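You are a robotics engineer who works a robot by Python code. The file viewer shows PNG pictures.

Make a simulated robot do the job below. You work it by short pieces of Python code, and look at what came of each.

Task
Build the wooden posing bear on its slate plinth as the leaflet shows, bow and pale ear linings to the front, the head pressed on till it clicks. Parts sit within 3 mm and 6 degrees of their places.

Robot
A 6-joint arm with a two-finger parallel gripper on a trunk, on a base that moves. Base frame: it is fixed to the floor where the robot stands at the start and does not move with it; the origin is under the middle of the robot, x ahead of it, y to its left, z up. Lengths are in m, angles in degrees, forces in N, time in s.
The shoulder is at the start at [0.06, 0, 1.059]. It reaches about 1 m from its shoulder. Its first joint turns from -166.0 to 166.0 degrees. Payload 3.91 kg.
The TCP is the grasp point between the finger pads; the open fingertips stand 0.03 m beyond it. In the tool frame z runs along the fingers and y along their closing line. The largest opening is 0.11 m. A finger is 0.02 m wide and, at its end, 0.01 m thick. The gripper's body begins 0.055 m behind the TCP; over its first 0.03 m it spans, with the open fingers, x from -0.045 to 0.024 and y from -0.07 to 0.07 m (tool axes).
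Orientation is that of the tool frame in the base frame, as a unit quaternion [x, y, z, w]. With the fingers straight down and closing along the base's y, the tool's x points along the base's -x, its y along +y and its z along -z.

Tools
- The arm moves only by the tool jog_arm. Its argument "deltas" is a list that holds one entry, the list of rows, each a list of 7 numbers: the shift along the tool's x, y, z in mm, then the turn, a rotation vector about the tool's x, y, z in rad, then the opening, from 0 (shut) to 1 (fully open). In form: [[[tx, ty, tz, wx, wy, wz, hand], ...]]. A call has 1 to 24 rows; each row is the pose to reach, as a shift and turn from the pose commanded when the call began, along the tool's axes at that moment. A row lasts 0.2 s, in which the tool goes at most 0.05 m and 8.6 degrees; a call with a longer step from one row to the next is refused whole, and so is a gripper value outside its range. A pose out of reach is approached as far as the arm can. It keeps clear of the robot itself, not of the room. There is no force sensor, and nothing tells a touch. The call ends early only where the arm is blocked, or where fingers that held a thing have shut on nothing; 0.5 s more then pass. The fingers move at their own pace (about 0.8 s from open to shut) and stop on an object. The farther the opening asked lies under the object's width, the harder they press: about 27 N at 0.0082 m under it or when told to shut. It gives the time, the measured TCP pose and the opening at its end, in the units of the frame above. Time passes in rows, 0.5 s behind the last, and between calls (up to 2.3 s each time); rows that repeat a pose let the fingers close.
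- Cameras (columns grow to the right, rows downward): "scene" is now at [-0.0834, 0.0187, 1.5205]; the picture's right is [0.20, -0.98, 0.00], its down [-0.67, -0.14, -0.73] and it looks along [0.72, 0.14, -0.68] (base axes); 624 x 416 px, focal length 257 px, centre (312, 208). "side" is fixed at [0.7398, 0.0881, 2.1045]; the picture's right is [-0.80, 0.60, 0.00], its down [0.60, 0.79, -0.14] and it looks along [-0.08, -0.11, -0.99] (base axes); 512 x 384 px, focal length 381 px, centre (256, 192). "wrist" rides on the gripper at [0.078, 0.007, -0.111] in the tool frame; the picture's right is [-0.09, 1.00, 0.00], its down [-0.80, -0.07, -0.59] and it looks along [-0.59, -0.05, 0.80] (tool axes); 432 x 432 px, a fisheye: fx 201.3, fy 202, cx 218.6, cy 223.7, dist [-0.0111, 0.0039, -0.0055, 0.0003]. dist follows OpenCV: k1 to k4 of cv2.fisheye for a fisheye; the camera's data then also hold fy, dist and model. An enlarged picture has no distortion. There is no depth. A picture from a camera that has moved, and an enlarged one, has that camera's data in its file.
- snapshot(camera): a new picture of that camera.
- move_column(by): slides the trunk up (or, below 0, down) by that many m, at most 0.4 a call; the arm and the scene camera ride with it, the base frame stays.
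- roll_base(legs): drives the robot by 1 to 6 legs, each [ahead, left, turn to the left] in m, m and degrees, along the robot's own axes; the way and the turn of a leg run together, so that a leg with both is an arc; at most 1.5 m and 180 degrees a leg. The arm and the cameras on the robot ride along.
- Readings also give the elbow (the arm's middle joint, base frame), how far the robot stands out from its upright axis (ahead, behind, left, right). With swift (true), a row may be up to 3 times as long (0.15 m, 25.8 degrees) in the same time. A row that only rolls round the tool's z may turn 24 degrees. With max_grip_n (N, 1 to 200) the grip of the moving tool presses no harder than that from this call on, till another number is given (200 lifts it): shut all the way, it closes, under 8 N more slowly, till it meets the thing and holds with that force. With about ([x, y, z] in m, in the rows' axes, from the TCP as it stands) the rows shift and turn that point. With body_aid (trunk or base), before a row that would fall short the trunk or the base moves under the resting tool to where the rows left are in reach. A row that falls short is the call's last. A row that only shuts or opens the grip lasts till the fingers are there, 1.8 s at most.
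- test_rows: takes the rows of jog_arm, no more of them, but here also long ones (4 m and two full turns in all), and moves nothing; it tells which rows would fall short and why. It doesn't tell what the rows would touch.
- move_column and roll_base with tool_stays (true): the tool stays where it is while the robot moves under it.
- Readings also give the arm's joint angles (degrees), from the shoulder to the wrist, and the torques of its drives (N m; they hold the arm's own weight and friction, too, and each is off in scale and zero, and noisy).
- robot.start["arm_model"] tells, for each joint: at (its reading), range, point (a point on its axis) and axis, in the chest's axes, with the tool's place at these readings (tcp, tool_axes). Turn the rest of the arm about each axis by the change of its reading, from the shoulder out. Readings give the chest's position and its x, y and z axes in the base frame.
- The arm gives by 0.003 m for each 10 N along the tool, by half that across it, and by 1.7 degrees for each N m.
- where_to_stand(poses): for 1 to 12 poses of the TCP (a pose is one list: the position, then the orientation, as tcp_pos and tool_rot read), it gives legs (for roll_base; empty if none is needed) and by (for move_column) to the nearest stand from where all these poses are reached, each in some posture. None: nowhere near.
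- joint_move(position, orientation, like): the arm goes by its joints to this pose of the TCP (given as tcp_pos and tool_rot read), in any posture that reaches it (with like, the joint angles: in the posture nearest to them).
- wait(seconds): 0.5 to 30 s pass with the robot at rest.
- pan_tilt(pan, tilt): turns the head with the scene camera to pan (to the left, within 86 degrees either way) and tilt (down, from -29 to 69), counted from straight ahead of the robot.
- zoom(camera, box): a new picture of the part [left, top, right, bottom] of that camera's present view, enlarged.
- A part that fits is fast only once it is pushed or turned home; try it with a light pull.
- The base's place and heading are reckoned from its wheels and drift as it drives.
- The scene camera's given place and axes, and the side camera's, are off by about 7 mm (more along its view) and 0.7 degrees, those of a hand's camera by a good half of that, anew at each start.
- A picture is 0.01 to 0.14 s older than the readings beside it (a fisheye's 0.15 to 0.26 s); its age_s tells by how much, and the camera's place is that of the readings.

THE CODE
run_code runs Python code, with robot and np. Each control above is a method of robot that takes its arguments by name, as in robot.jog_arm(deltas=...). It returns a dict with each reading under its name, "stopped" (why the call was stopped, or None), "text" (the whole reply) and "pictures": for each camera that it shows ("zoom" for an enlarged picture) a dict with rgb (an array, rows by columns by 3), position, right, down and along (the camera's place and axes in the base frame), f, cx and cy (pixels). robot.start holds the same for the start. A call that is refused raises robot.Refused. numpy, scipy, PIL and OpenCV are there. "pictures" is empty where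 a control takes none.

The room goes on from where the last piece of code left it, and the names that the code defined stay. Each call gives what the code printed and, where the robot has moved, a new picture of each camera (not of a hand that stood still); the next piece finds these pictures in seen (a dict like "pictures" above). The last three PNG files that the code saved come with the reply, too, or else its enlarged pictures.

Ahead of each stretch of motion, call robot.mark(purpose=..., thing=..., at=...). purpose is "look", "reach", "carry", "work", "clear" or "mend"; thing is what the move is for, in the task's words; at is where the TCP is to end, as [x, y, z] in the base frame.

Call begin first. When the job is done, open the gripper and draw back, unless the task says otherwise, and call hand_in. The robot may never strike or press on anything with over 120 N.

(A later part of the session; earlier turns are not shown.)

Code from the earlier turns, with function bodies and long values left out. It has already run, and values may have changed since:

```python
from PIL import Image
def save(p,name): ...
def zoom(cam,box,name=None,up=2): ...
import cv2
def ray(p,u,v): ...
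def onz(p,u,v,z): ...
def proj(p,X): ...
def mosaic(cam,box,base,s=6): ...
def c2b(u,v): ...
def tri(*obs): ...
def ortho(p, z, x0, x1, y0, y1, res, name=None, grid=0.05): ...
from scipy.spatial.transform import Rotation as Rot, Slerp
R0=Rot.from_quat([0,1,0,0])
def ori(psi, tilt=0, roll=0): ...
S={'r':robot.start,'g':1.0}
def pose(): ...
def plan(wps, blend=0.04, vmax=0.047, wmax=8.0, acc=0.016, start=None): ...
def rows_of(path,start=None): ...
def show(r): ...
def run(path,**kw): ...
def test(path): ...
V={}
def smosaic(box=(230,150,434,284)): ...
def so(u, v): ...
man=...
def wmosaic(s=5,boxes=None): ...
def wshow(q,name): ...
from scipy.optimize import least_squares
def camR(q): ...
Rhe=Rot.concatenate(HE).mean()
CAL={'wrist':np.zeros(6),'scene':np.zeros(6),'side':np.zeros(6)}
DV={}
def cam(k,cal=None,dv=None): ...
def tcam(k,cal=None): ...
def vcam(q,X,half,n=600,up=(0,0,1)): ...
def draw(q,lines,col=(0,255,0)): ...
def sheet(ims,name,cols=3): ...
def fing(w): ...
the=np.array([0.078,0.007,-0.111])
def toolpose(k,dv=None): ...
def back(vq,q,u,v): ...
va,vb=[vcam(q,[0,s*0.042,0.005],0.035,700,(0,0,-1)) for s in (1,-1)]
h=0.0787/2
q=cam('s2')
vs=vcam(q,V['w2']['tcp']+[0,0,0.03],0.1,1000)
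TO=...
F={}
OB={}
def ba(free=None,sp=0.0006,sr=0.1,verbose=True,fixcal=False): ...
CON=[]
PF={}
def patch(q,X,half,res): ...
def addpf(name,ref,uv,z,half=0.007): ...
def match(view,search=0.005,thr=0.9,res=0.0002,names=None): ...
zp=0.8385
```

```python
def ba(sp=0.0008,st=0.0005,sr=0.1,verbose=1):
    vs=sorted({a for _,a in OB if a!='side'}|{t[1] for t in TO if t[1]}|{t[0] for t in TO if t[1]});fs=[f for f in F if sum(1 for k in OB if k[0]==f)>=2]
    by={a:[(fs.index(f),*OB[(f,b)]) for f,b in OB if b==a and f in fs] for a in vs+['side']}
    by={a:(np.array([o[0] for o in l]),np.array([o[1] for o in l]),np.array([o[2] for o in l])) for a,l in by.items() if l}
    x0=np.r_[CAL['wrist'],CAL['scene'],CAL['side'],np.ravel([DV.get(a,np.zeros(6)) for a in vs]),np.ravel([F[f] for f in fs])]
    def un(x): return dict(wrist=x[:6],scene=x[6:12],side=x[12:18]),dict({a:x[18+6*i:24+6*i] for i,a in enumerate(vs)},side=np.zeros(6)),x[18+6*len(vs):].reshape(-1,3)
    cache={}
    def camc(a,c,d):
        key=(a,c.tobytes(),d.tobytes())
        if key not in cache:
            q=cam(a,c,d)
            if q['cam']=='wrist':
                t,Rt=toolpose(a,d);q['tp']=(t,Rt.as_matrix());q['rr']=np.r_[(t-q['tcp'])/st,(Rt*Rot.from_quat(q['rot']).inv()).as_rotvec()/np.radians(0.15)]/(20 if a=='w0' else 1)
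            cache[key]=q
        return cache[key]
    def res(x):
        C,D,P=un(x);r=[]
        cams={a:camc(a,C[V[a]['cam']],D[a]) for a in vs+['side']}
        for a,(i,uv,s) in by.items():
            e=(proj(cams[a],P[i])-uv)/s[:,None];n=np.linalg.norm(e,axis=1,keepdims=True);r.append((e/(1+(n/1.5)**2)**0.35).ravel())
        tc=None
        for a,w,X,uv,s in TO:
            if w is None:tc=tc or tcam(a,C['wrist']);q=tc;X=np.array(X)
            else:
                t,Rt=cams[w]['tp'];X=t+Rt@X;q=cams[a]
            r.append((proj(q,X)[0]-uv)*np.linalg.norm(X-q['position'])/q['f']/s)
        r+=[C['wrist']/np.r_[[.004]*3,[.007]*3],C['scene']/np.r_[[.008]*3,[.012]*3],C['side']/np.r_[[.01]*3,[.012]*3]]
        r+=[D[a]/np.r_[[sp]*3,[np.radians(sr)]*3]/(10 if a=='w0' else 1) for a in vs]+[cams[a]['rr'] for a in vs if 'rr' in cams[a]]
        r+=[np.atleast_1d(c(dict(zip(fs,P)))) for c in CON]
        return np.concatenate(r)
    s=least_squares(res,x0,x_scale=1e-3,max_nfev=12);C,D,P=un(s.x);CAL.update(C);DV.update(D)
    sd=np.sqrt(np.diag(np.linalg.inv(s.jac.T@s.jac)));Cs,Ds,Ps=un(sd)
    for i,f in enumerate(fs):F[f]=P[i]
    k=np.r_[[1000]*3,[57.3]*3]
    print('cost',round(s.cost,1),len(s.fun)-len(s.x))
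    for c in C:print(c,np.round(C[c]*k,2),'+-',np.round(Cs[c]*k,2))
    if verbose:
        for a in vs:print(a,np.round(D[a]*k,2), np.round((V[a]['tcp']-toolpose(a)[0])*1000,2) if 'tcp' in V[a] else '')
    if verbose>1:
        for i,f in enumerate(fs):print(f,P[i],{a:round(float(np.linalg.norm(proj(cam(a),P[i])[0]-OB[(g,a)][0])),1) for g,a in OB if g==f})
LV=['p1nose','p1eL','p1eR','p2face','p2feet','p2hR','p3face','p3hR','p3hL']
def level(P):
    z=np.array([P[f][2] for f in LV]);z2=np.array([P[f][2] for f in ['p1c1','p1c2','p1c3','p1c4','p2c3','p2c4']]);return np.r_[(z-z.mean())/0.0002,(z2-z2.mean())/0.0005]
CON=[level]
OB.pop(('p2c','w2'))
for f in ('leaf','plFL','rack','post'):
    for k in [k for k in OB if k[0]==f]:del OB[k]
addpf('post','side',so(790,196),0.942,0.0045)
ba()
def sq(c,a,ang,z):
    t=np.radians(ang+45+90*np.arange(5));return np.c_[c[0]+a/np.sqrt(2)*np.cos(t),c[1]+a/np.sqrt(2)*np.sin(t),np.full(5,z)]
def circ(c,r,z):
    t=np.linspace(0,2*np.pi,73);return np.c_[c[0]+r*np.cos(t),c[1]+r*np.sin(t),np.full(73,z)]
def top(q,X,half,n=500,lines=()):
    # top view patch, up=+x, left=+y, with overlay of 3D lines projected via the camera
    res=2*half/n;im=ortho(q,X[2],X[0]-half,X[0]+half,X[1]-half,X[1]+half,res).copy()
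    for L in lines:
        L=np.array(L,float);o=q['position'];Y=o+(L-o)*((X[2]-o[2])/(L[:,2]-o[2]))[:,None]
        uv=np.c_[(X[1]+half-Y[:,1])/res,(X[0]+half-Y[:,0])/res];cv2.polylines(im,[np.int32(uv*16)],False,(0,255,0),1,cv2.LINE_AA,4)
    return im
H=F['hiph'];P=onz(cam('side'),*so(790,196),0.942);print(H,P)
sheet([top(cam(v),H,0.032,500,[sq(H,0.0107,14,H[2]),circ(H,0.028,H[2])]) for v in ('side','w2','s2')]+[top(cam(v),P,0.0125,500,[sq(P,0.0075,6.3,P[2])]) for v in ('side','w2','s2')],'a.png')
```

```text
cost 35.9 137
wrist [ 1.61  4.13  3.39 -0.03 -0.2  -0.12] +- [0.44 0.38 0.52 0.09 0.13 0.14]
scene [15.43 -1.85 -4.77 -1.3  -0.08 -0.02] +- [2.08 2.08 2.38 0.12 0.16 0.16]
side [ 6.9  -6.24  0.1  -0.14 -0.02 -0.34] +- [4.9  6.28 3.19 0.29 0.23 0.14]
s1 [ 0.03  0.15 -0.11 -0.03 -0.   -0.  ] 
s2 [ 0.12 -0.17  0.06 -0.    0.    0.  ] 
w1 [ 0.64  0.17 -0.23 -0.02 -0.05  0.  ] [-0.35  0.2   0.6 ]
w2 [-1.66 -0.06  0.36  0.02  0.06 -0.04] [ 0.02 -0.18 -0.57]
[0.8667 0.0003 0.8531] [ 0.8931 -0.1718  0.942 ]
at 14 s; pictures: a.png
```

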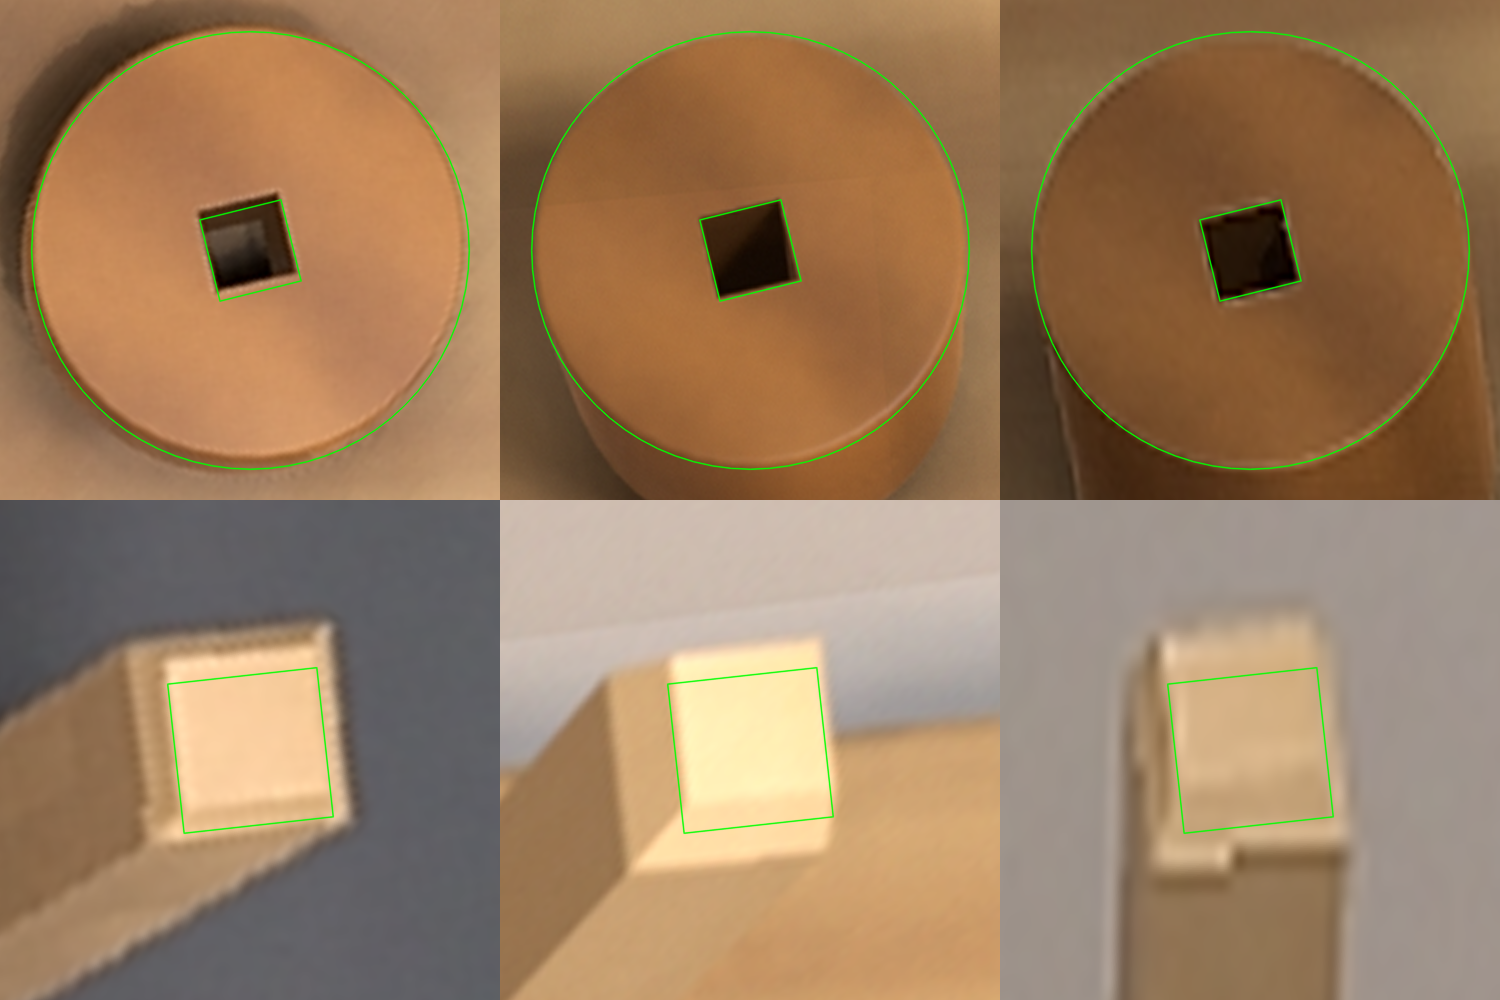

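```python
def topob(name,v,X,half,u,w,n=500,sig=0.0002):
    res=2*half/n;Y=np.array([X[0]+half-w*res,X[1]+half-u*res,X[2]]);q=cam(v)
    OB[(name,v)]=(proj(q,Y)[0],max(0.5,sig*q['f']/np.linalg.norm(Y-q['position'])));F.setdefault(name,Y);return Y
PF.pop('post')
for v,u,w in (('side',247.5,242),('w2',250,248.5),('s2',250,250)):topob('hiph',v,H,0.032,u,w)
OB.pop(('hiph','s1'))
for v,u,w in (('side',246,227),('w2',253,224),('s2',246,199)):topob('post',v,P,0.0125,u,w)
ba(verbose=0);print(F['hiph'],F['post'])
H=F['hiph'].copy()
robot.mark(purpose='reach',thing='hips of the bear',at=[H[0],H[1],0.868])
r=run(plan([([H[0],H[1],0.94],ori(14),0.076),([H[0],H[1],0.897],None,None)],blend=0.03))
def look(k,show_='a.png',scene=True):
    V[k]=wmosaic();match(k)
    if scene:
        V['s'+k[1:]]=smosaic((228,130,432,264));match('s'+k[1:])
    if show_:wshow(V[k],show_)
look('w3')
```

```text
cost 36.8 138
wrist [ 1.65  4.24  3.31 -0.01 -0.2  -0.1 ] +- [0.44 0.36 0.51 0.09 0.13 0.14]
scene [15.93 -1.86 -4.64 -1.28 -0.05 -0.03] +- [2.04 2.03 2.36 0.12 0.16 0.16]
side [ 6.37 -6.96  0.05 -0.11 -0.04 -0.36] +- [4.37 4.82 3.12 0.22 0.2  0.14]
[0.8677 0.0004 0.8518] [ 0.894  -0.1715  0.9427]
t 15.5 tcp [0.8666, 0.0006, 0.8972] psi 14.01 roll 0.14 tilt -0.21 w 0.0758 stopped None 
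  J [29.0, 62.4, 0.0, 52.7, -0.1, 64.9, -8.7] T [0.99, -20.14, 0.28, -11.1, -0.68, 0.09, -0.06] chest [0.1525, -0.0307, 1.0593]
w3 6 p1c3 0.99 (-0.2,1.2); p1c4 0.96 (-0.2,0.6); p1nose 0.99 (-0.2,0.8); p1eL 0.99 (-0.2,0.7); p1eR 0.99 (-0.2,0.8); p2c3 1.00 (-0.3,-0.3)
s3 7 p1c1 0.92 (-0.0,0.5); p1c2 0.96 (-0.6,0.5); p1c3 0.99 (-0.0,0.1); p1c4 0.95 (0.1,0.3); p1nose 0.98 (-0.1,0.2); p1eL 0.99 (-0.1,0.2); p1eR 0.99 (-0.1,0.3)
at 15 s; pictures: scene, wrist, side, a.png
```

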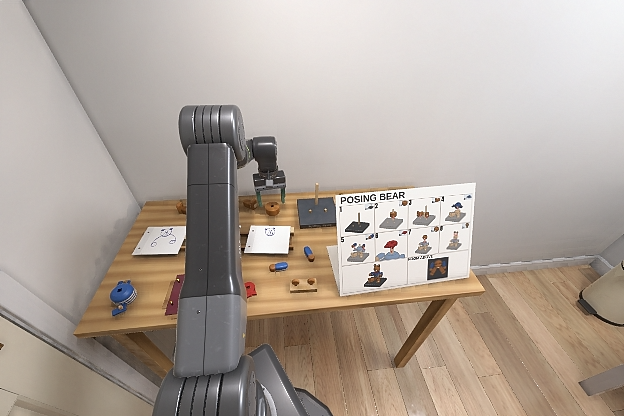

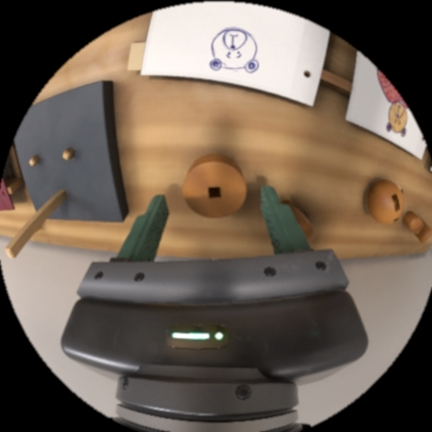

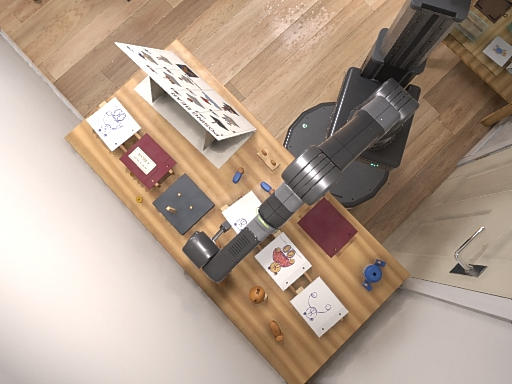

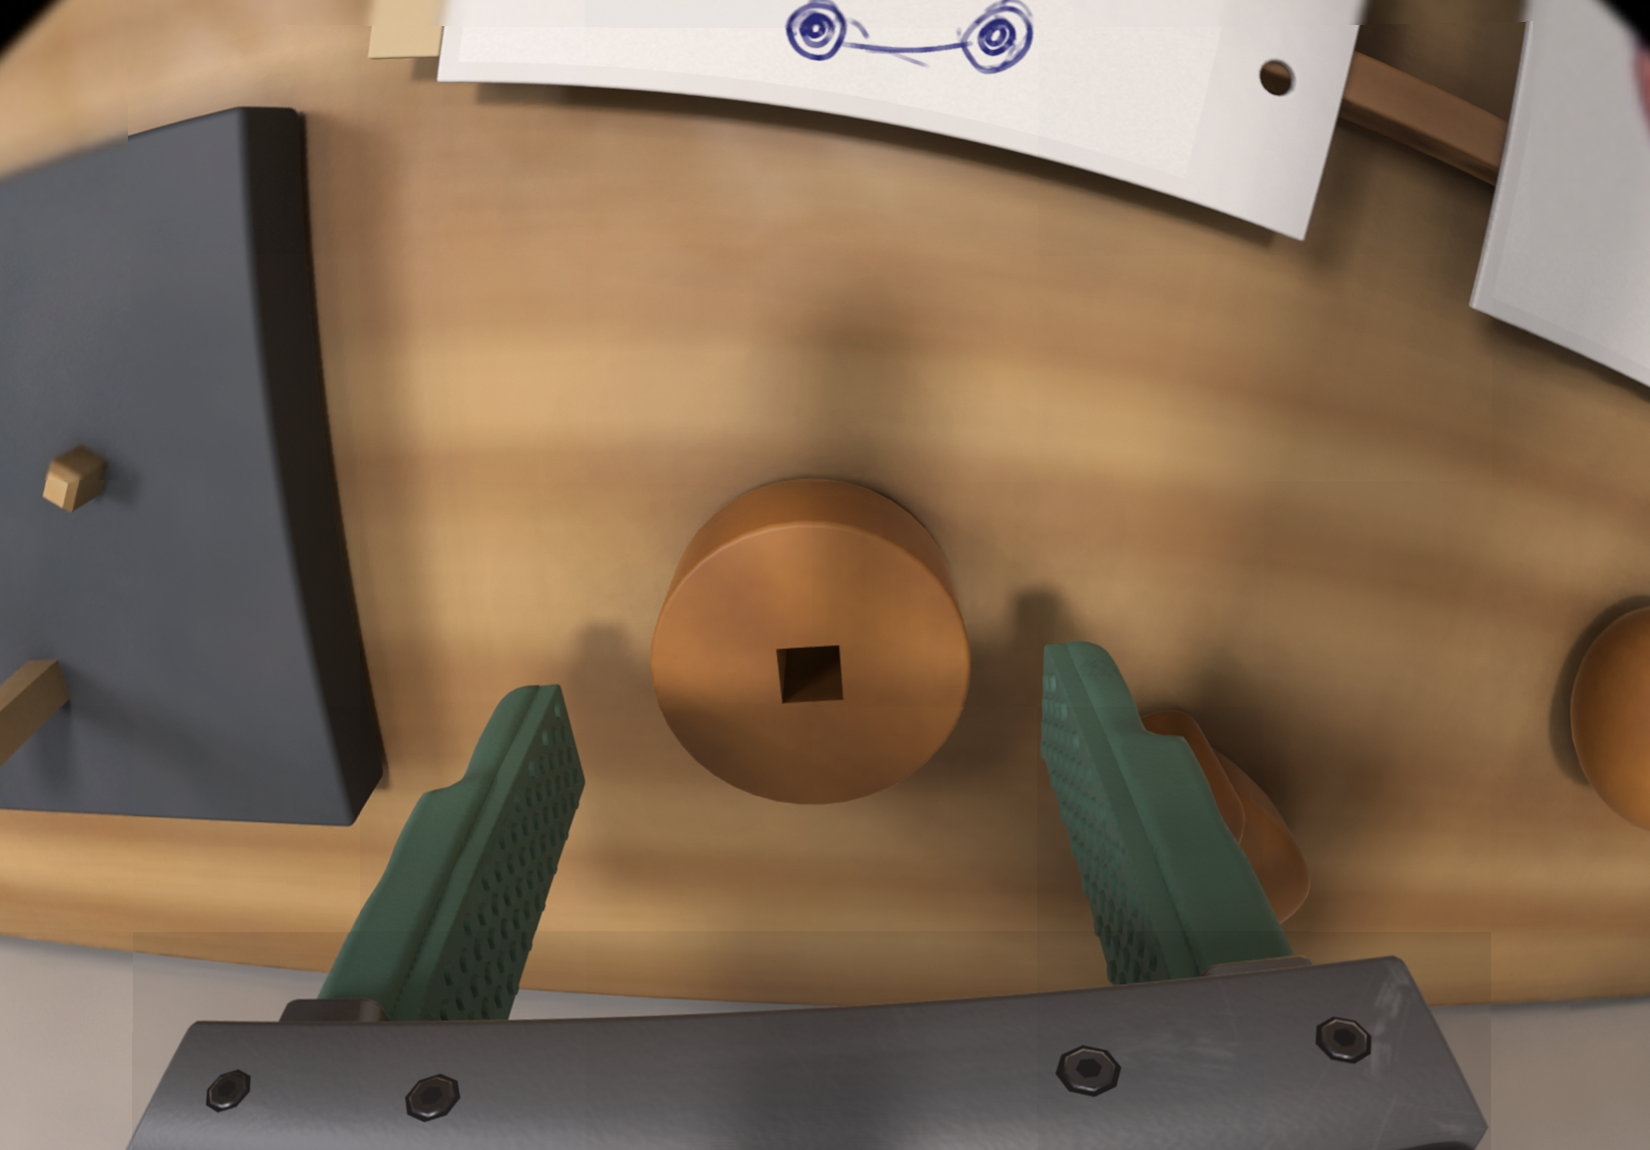

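```python
OB[('hiph','w3')]=(np.array([810.3+250,674.3+250]),1.0)
ba(verbose=0)
PL=onz(cam('side'),*so(745,260),0.853);PR=onz(cam('side'),*so(806,253),0.853);P=F['post'].copy()
vs=('side','w2','w3','s3')
sheet([top(cam(v),X,0.01,400,[sq(X,a,an,X[2])]) for X,a,an in ((PL,0.0055,-22),(PR,0.0055,34),(P,0.0075,6.2)) for v in vs],'a.png',4)
print(PL,PR,P,F['hiph'])
```

```text
cost 42.3 172
wrist [ 1.47  3.97  3.07 -0.05 -0.1  -0.22] +- [0.41 0.32 0.5  0.08 0.11 0.12]
scene [16.27 -3.32 -3.22 -1.27  0.05  0.09] +- [1.8  1.86 2.05 0.11 0.14 0.14]
side [ 7.62 -7.35  1.52 -0.07  0.04 -0.25] +- [4.27 4.77 2.43 0.22 0.2  0.12]
[ 0.8426 -0.1468  0.853 ] [ 0.8492 -0.2059  0.853 ] [ 0.8944 -0.1712  0.942 ] [0.8676 0.0011 0.851 ]
at 15 s; pictures: a.png
```

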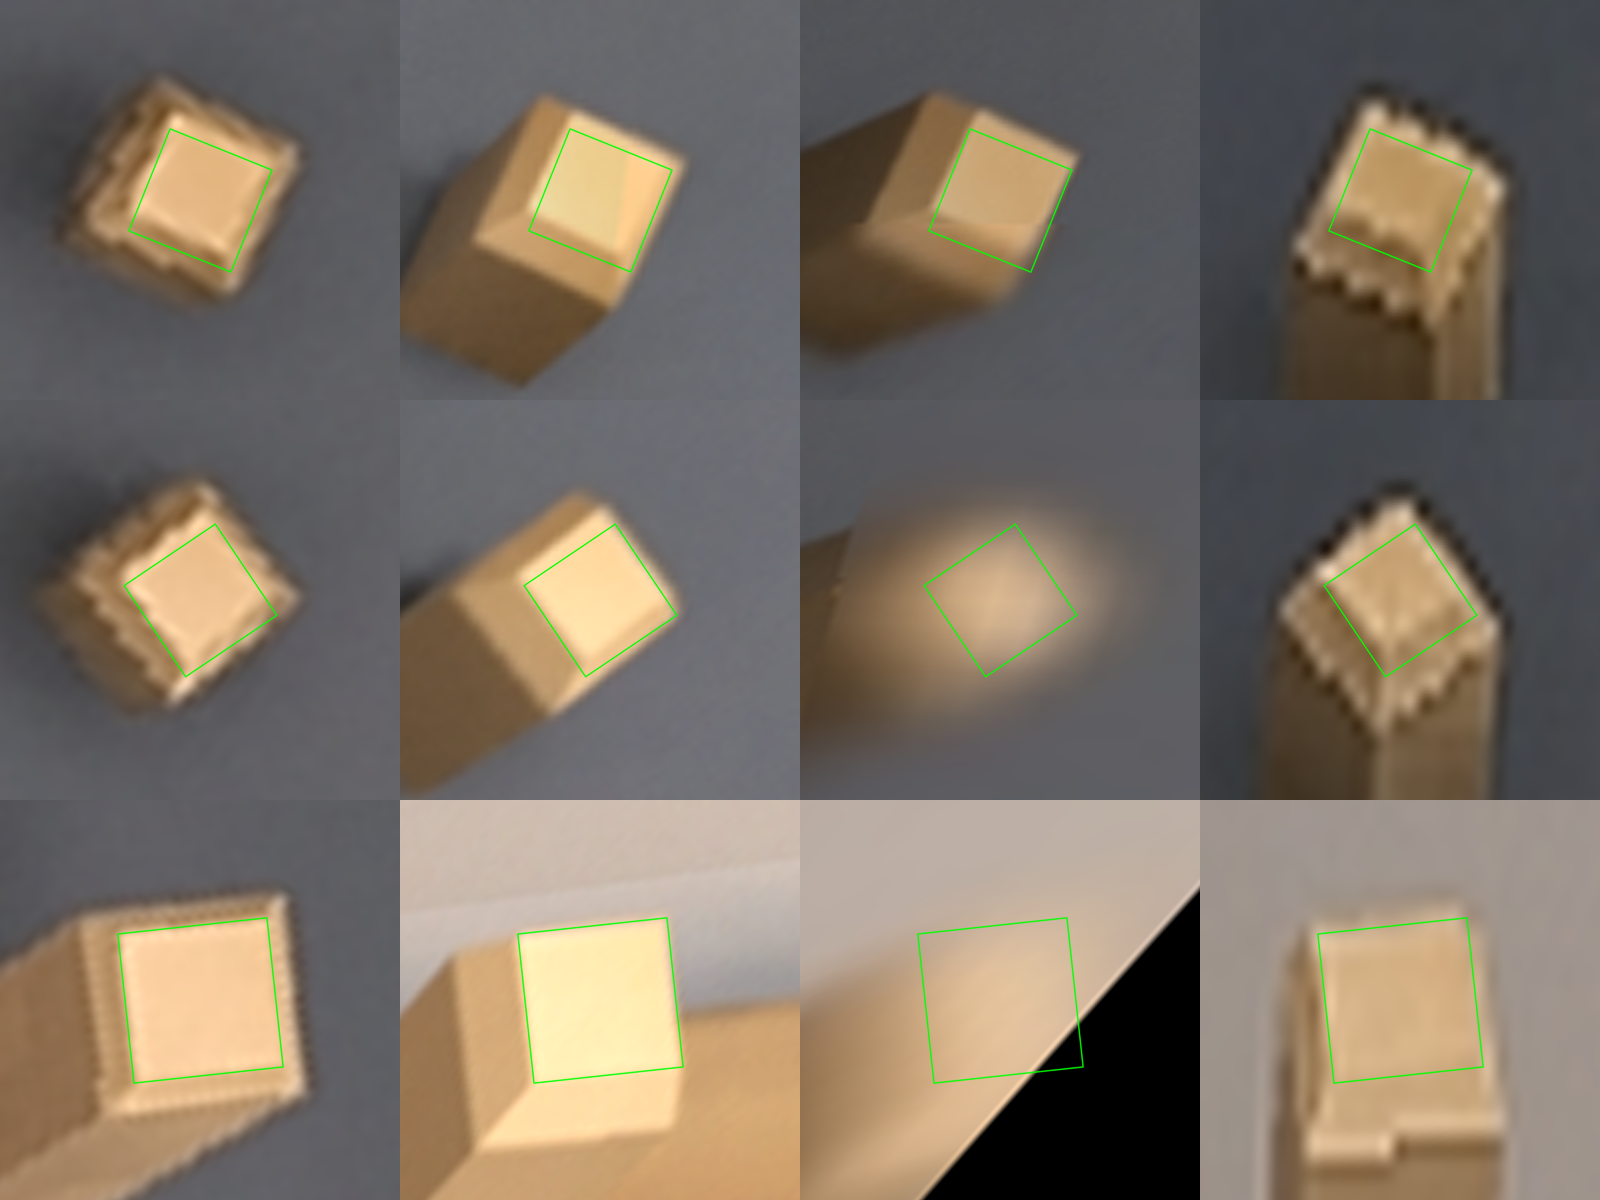

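```python
for v,u,w in (('side',202,185),('w2',199,183),('w3',203,179),('s3',197,176)):topob('pegL',v,PL,0.01,u,w,400)
for v,u,w in (('side',193,188),('w2',192,183),('s3',194,178)):topob('pegR',v,PR,0.01,u,w,400)
topob('post','s3',P,0.01,200,196,400)
ba(verbose=1);print({k:F[k] for k in('pegL','pegR','post','hiph')})
ALLB=[(l,t) for t in range(-10,290,45) for l in range(-9,430,45) if np.hypot(l+25-218,t+25-224)<200]
def go(wps,start=None,extra=(),kw={},**pk):
    st=start or S.get('cmd') or pose()
    path=plan(wps,start=st,**pk) if wps else []
    for g in extra:
        l=path[-1] if path else st;path.append((l[0],l[1],g/0.11))
    return exe(path,st,**kw)
def exe(path,st,**kw):
    for i in range(0,len(path),24):
        r=robot.jog_arm(deltas=[rows_of(path[i:i+24],st)],**kw)
        last=path[min(i+23,len(path)-1)];st=(last[0],last[1]);S['r']=r;S['g']=last[2];S['cmd']=st
        if r['stopped']:print(r['text']);S['cmd']=None;break
    show(r);return r
H=F['hiph'].copy();P=F['post'].copy()
robot.mark(purpose='reach',thing='hips of the bear',at=[H[0],H[1],H[2]+0.019])
r=go([(H+[0,0,0.019],ori(14),0.068)],start=toolpose('w3'),extra=[0])
if 0.05<r['width']<0.06:
    robot.mark(purpose='carry',thing='hips of the bear',at=[P[0],P[1],0.89])
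    r=go([([H[0],H[1],1.015],ori(12)),([P[0],P[1],1.025],ori(6.2)),([P[0],P[1],0.999],ori(6.2))],blend=[0.07,0.03])
    def look(k,show_='a.png',scene=True):
        V[k]=wmosaic(boxes=[(max(6,min(l,381)),max(6,t)) for l,t in ALLB]);match(k)
        if scene:
            V['s'+k[1:]]=smosaic((228,130,432,264));match('s'+k[1:])
        if show_:wshow(V[k],show_)
    look('w4');Image.fromarray(V['s4']['rgb'][:700,250:850]).resize((1200,1400),Image.LANCZOS).save('b.png')
```

```text
cost 42.9 182
wrist [ 1.5   3.98  3.07 -0.05 -0.11 -0.22] +- [0.41 0.31 0.49 0.08 0.11 0.12]
scene [16.37 -3.43 -3.3  -1.26  0.05  0.1 ] +- [1.77 1.84 2.03 0.11 0.14 0.14]
side [ 7.69 -7.4   1.47 -0.07  0.04 -0.24] +- [4.01 4.27 2.39 0.2  0.18 0.12]
s1 [-0.12  0.22 -0.05 -0.03 -0.01  0.  ] 
s2 [ 0.14 -0.13  0.13  0.01  0.01 -0.  ] 
s3 [ 0.14 -0.12 -0.11 -0.   -0.    0.  ] 
w1 [ 0.55  0.2  -0.32 -0.01 -0.04  0.01] [-0.25  0.17  0.69]
w2 [-1.78  0.37  0.07  0.01  0.03 -0.04] [ 0.13 -0.61 -0.28]
w3 [ 0.19 -0.25  0.14  0.03  0.   -0.03] [-0.21  0.54 -0.47]
{'pegL': array([ 0.8435, -0.1467,  0.8533]), 'pegR': array([ 0.8499, -0.2054,  0.8532]), 'post': array([ 0.8944, -0.1711,  0.942 ]), 'hiph': array([0.8676, 0.0011, 0.851 ])}
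t 17.3 tcp [0.8673, 0.001, 0.87] psi 14.01 roll 0.13 tilt -0.10 w 0.0542 stopped None 
  J [28.9, 64.7, 0.0, 53.1, -0.1, 62.2, -8.7] T [-0.06, -20.62, 0.19, -9.95, -0.67, 0.01, -0.03] chest [0.1525, -0.0308, 1.0593]
t 19.6 tcp [0.8948, -0.1699, 0.9984] psi 6.42 roll -0.12 tilt 0.11 w 0.0542 stopped None 
  J [43.1, 62.7, 0.0, 34.7, -0.1, 82.4, -15.3] T [0.21, -22.19, 0.4, -12.19, -0.83, -0.06, 0.01] chest [0.1527, -0.0314, 1.0593]
w4 4 p1c3 0.99 (0.6,-3.5); p1eL 0.92 (0.4,-4.1); p1eR 0.93 (0.4,-3.8); nut 0.99 (-0.9,-1.8)
s4 3 p1c1 0.97 (-0.4,0.0); p1c3 0.99 (0.0,0.0); p1eR 0.98 (-0.1,0.1)
at 20 s; pictures: scene, wrist, side, a.png, b.png
```

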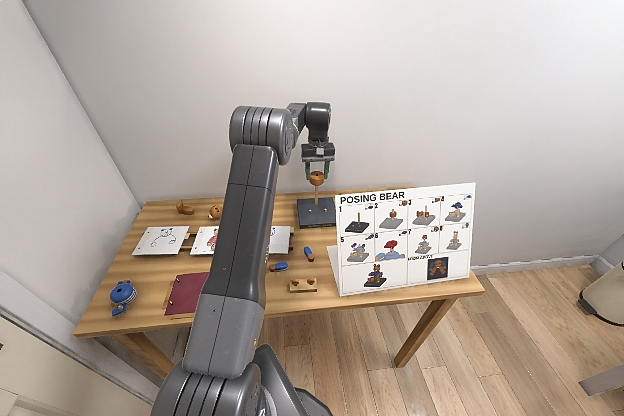

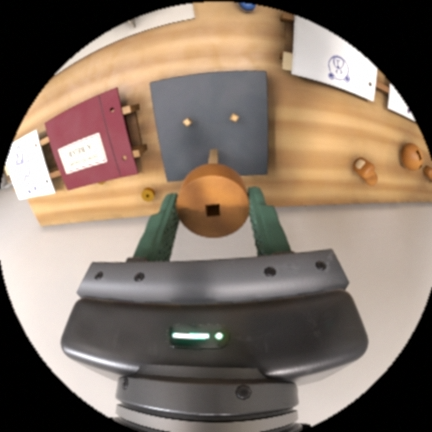

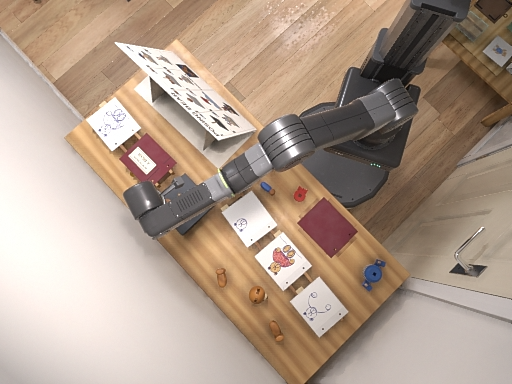

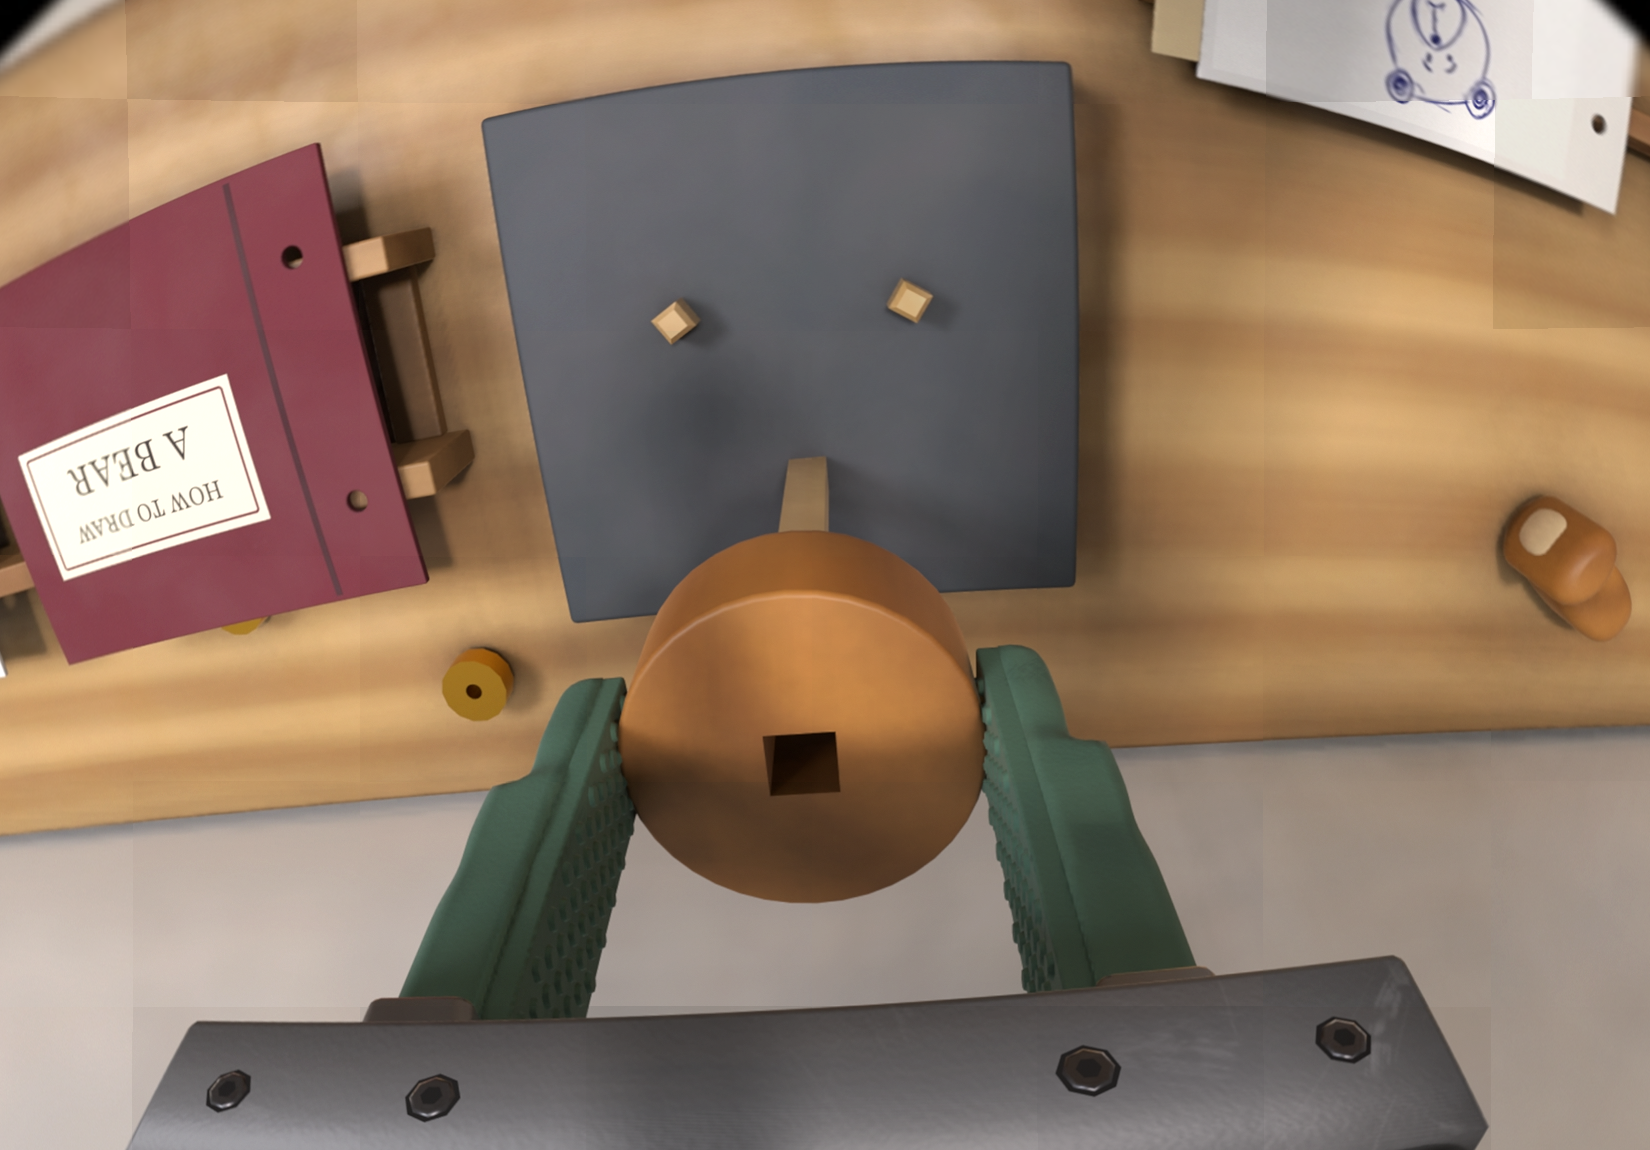

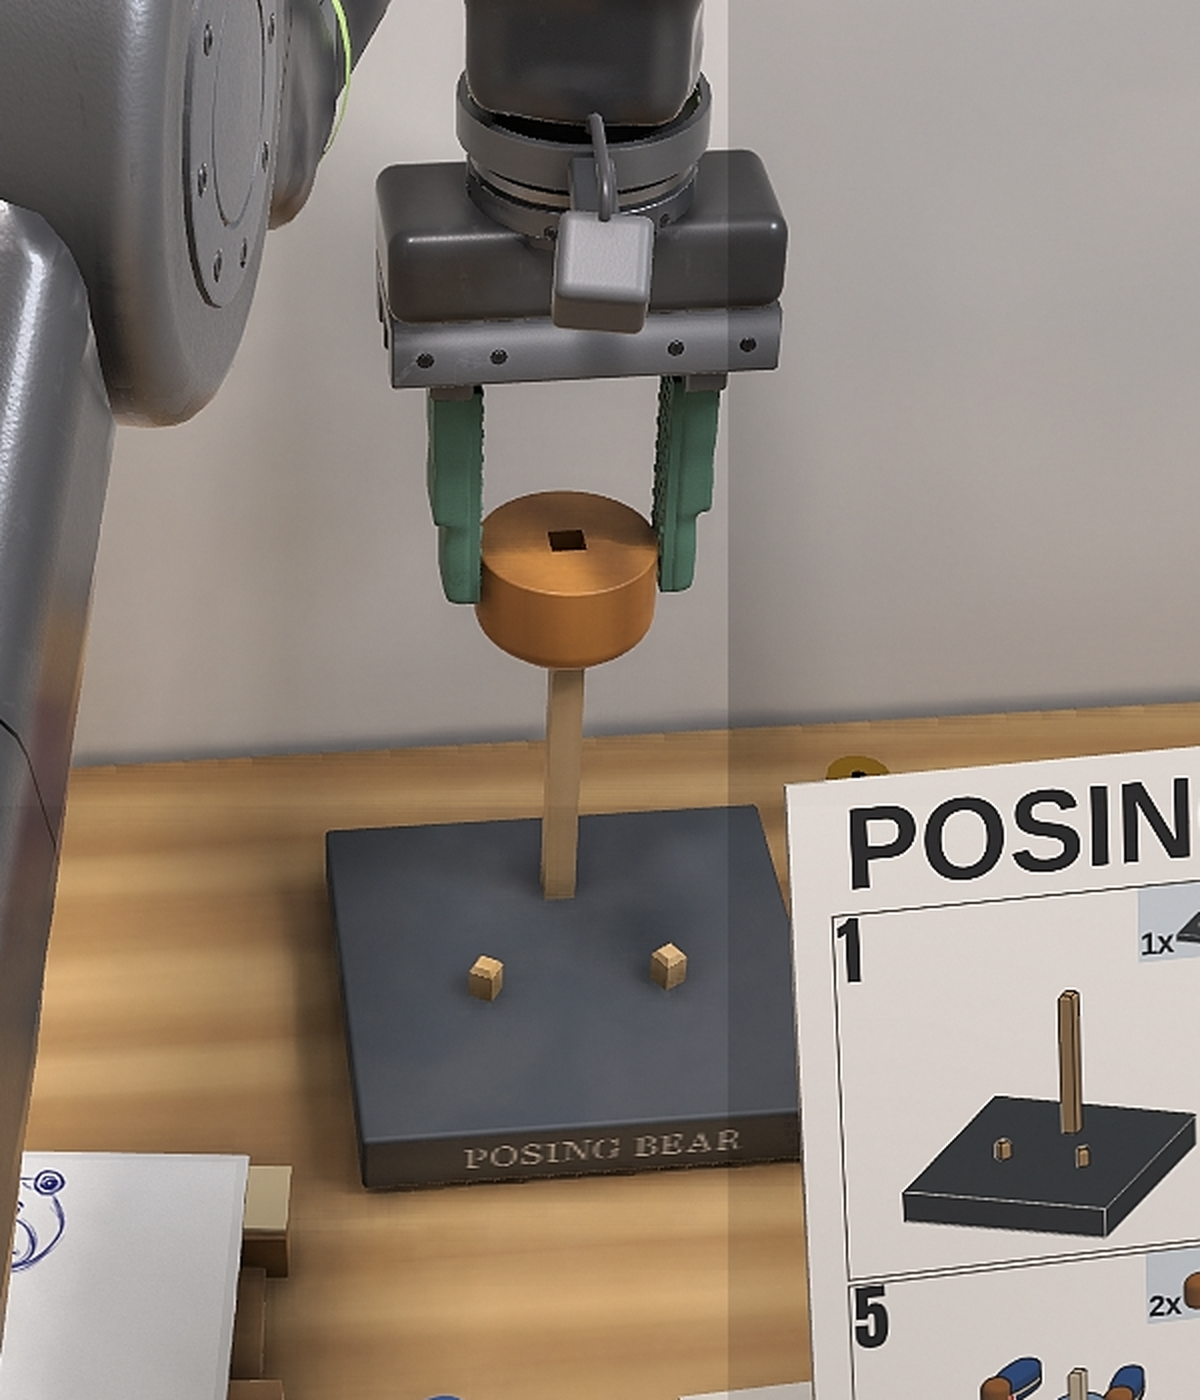

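```python
OB[('pegL','w4')]=(np.array([910.5+250,301+250]),1.0);OB[('pegR','w4')]=(np.array([672+250,323.5+250]),1.0)
OB.pop(('post','s2'),None)
h=0.0542/2+0.0003
TO+=[('s4','w4',[0.01,h,0.03],np.array([478/2+250,604/2]),6e-4),('s4','w4',[0.01,-h,0.03],np.array([661/2+250,591/2]),6e-4)]
ba(verbose=0)
X,e=tri((cam('w4'),227+250,374+250),(cam('side'),*so(938,251)));print('label',X,e)
for n,(u,v,hf) in dict(lab1=(950,215,.014),lab2=(1005,222,.014),lab3=(965,235,.012),lab4=(940,247,.007),lab5=(934,207,.007)).items():addpf(n,'side',so(u,v),X[2],hf)
for v in ('w4','w2'):match(v,0.008)
ba(verbose=1)
print({k:F[k] for k in('pegL','pegR','post','lab1','lab2')})
t,Rt=toolpose('w4');print(t,(Rt*R0.inv()).as_euler('ZXY',degrees=True))
Hc=t+Rt.apply([0,0,0.019]);P=F['post']
def postl(P,ang=6.2): 
    a,b=sq(P,0.01,ang,0.841),sq(P,0.01,ang,P[2]-0.002);return [a,b]+[[a[i],b[i]] for i in range(4)]
sheet([top(cam('w4'),Hc,0.036,700,[sq(Hc,0.0107,6.2,Hc[2]),circ(Hc,0.028,Hc[2]-0.0005),circ(Hc,0.028,Hc[2]-0.0295)]),top(cam('w4'),Hc,0.01,700,[sq(P,0.0107,6.2,Hc[2])]),
 draw(vcam(cam('s4'),P,0.06,700),postl(P)+[sq(P,0.0107,6.2,Hc[2]),circ(P,0.028,Hc[2]-0.0005),circ(P,0.028,Hc[2]-0.0295)]),
 draw(vcam(cam('w4'),P,0.045,700),postl(P)+[sq(P,0.0107,6.2,Hc[2]),circ(P,0.028,Hc[2]-0.0005),circ(P,0.028,Hc[2]-0.0295)])],'a.png',2)
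C=np.r_[P[:2]-0.037*np.array([np.cos(0.108),np.sin(0.108)]),0.841]
sheet([top(cam('w4'),C,0.09,1000,[sq(C,0.15,6.2,0.840)])]+[np.vstack([top(cam('w4'),F[k],0.008,500,[sq(F[k],0.0055,a,F[k][2]),sq(F[k],0.008,a,F[k][2]-0.002)]) for k,a in(('pegL',-23.8),('pegR',36.2))])],'b.png')
```

```text
cost 69.0 208
wrist [ 1.63  3.93  2.68 -0.09 -0.1  -0.15] +- [0.4  0.3  0.49 0.08 0.11 0.1 ]
scene [15.04 -2.78 -2.55 -1.28  0.02  0.03] +- [1.64 1.74 1.89 0.1  0.13 0.12]
side [  9.74 -10.42   2.47   0.07   0.13  -0.33] +- [3.89 4.22 2.02 0.19 0.18 0.1 ]
label [ 0.8509 -0.3347  0.8505] [0.0008, 0.0008]
w4 9 p1c3 0.99 (1.2,-1.3); p1eL 0.92 (1.1,-1.9); p1eR 0.93 (1.1,-1.7); lab1 0.98 (0.7,-0.4); lab2 0.98 (0.6,-0.8); lab3 0.99 (0.5,-0.5); nut 0.99 (-1.0,0.7); lab4 1.00 (0.4,-0.3); lab5 1.00 (0.7,-0.3)
w2 18 p1c1 0.99 (-0.0,0.0); p1c2 0.91 (-0.5,0.0); p1c3 0.99 (0.1,-0.1); p1c4 0.96 (0.0,-0.0); p1nose 0.98 (-0.0,-0.0); p1eL 0.99 (-0.0,0.0); p1eR 0.97 (0.0,0.0); p2c 0.94 (-1.1,-1.1); p2c3 0.99 (0.1,-0.3); p2c4 0.98 (0.1,0.2); p2face 0.96 (-0.1,-0.1); p2feet 0.93 (-0.0,0.0); p2hR 0.99 (0.0,0.0); p3c3 0.97 (0.2,-0.2); lab1 0.93 (3.1,-5.7); nut 0.99 (0.1,0.0); lab4 0.99 (2.4,-5.4); lab5 0.99 (3.2,-5.2)
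cost 78.9 221
wrist [ 1.55  3.86  2.56 -0.11 -0.06 -0.16] +- [0.4  0.3  0.49 0.08 0.11 0.1 ]
scene [15.35 -3.17 -2.62 -1.24  0.03  0.03] +- [1.65 1.74 1.9  0.1  0.13 0.12]
side [ 11.91 -14.58   2.05   0.25   0.23  -0.32] +- [3.77 3.94 2.02 0.18 0.17 0.1 ]
s1 [-0.    0.2  -0.15 -0.03  0.    0.  ] 
s2 [ 0.24 -0.1  -0.07  0.01  0.02 -0.  ] 
s3 [ 0.45 -0.16 -0.37  0.03  0.02 -0.03] 
s4 [-0.53  0.02  0.56 -0.04 -0.04  0.02] 
w1 [ 0.51  0.13 -0.28 -0.03 -0.04  0.02] [-0.22  0.23  0.65]
w2 [-1.64  0.04 -0.27  0.05  0.05 -0.05] [-0.01 -0.28  0.07]
w3 [ 0.18 -0.45 -0.11  0.04 -0.01 -0.04] [-0.2   0.74 -0.22]
w4 [ 0.1   1.64 -0.37  0.01 -0.02 -0.05] [ 0.19 -0.21 -0.91]
{'pegL': array([ 0.8431, -0.147 ,  0.8533]), 'pegR': array([ 0.8494, -0.2057,  0.8531]), 'post': array([ 0.8942, -0.1717,  0.9417]), 'lab1': array([ 0.8842, -0.3439,  0.8561]), 'lab2': array([ 0.8773, -0.3972,  0.8555])}
[ 0.8946 -0.1697  0.9993] [ 6.5074 -0.1924 -0.0596]
at 20 s; pictures: a.png, b.png
```

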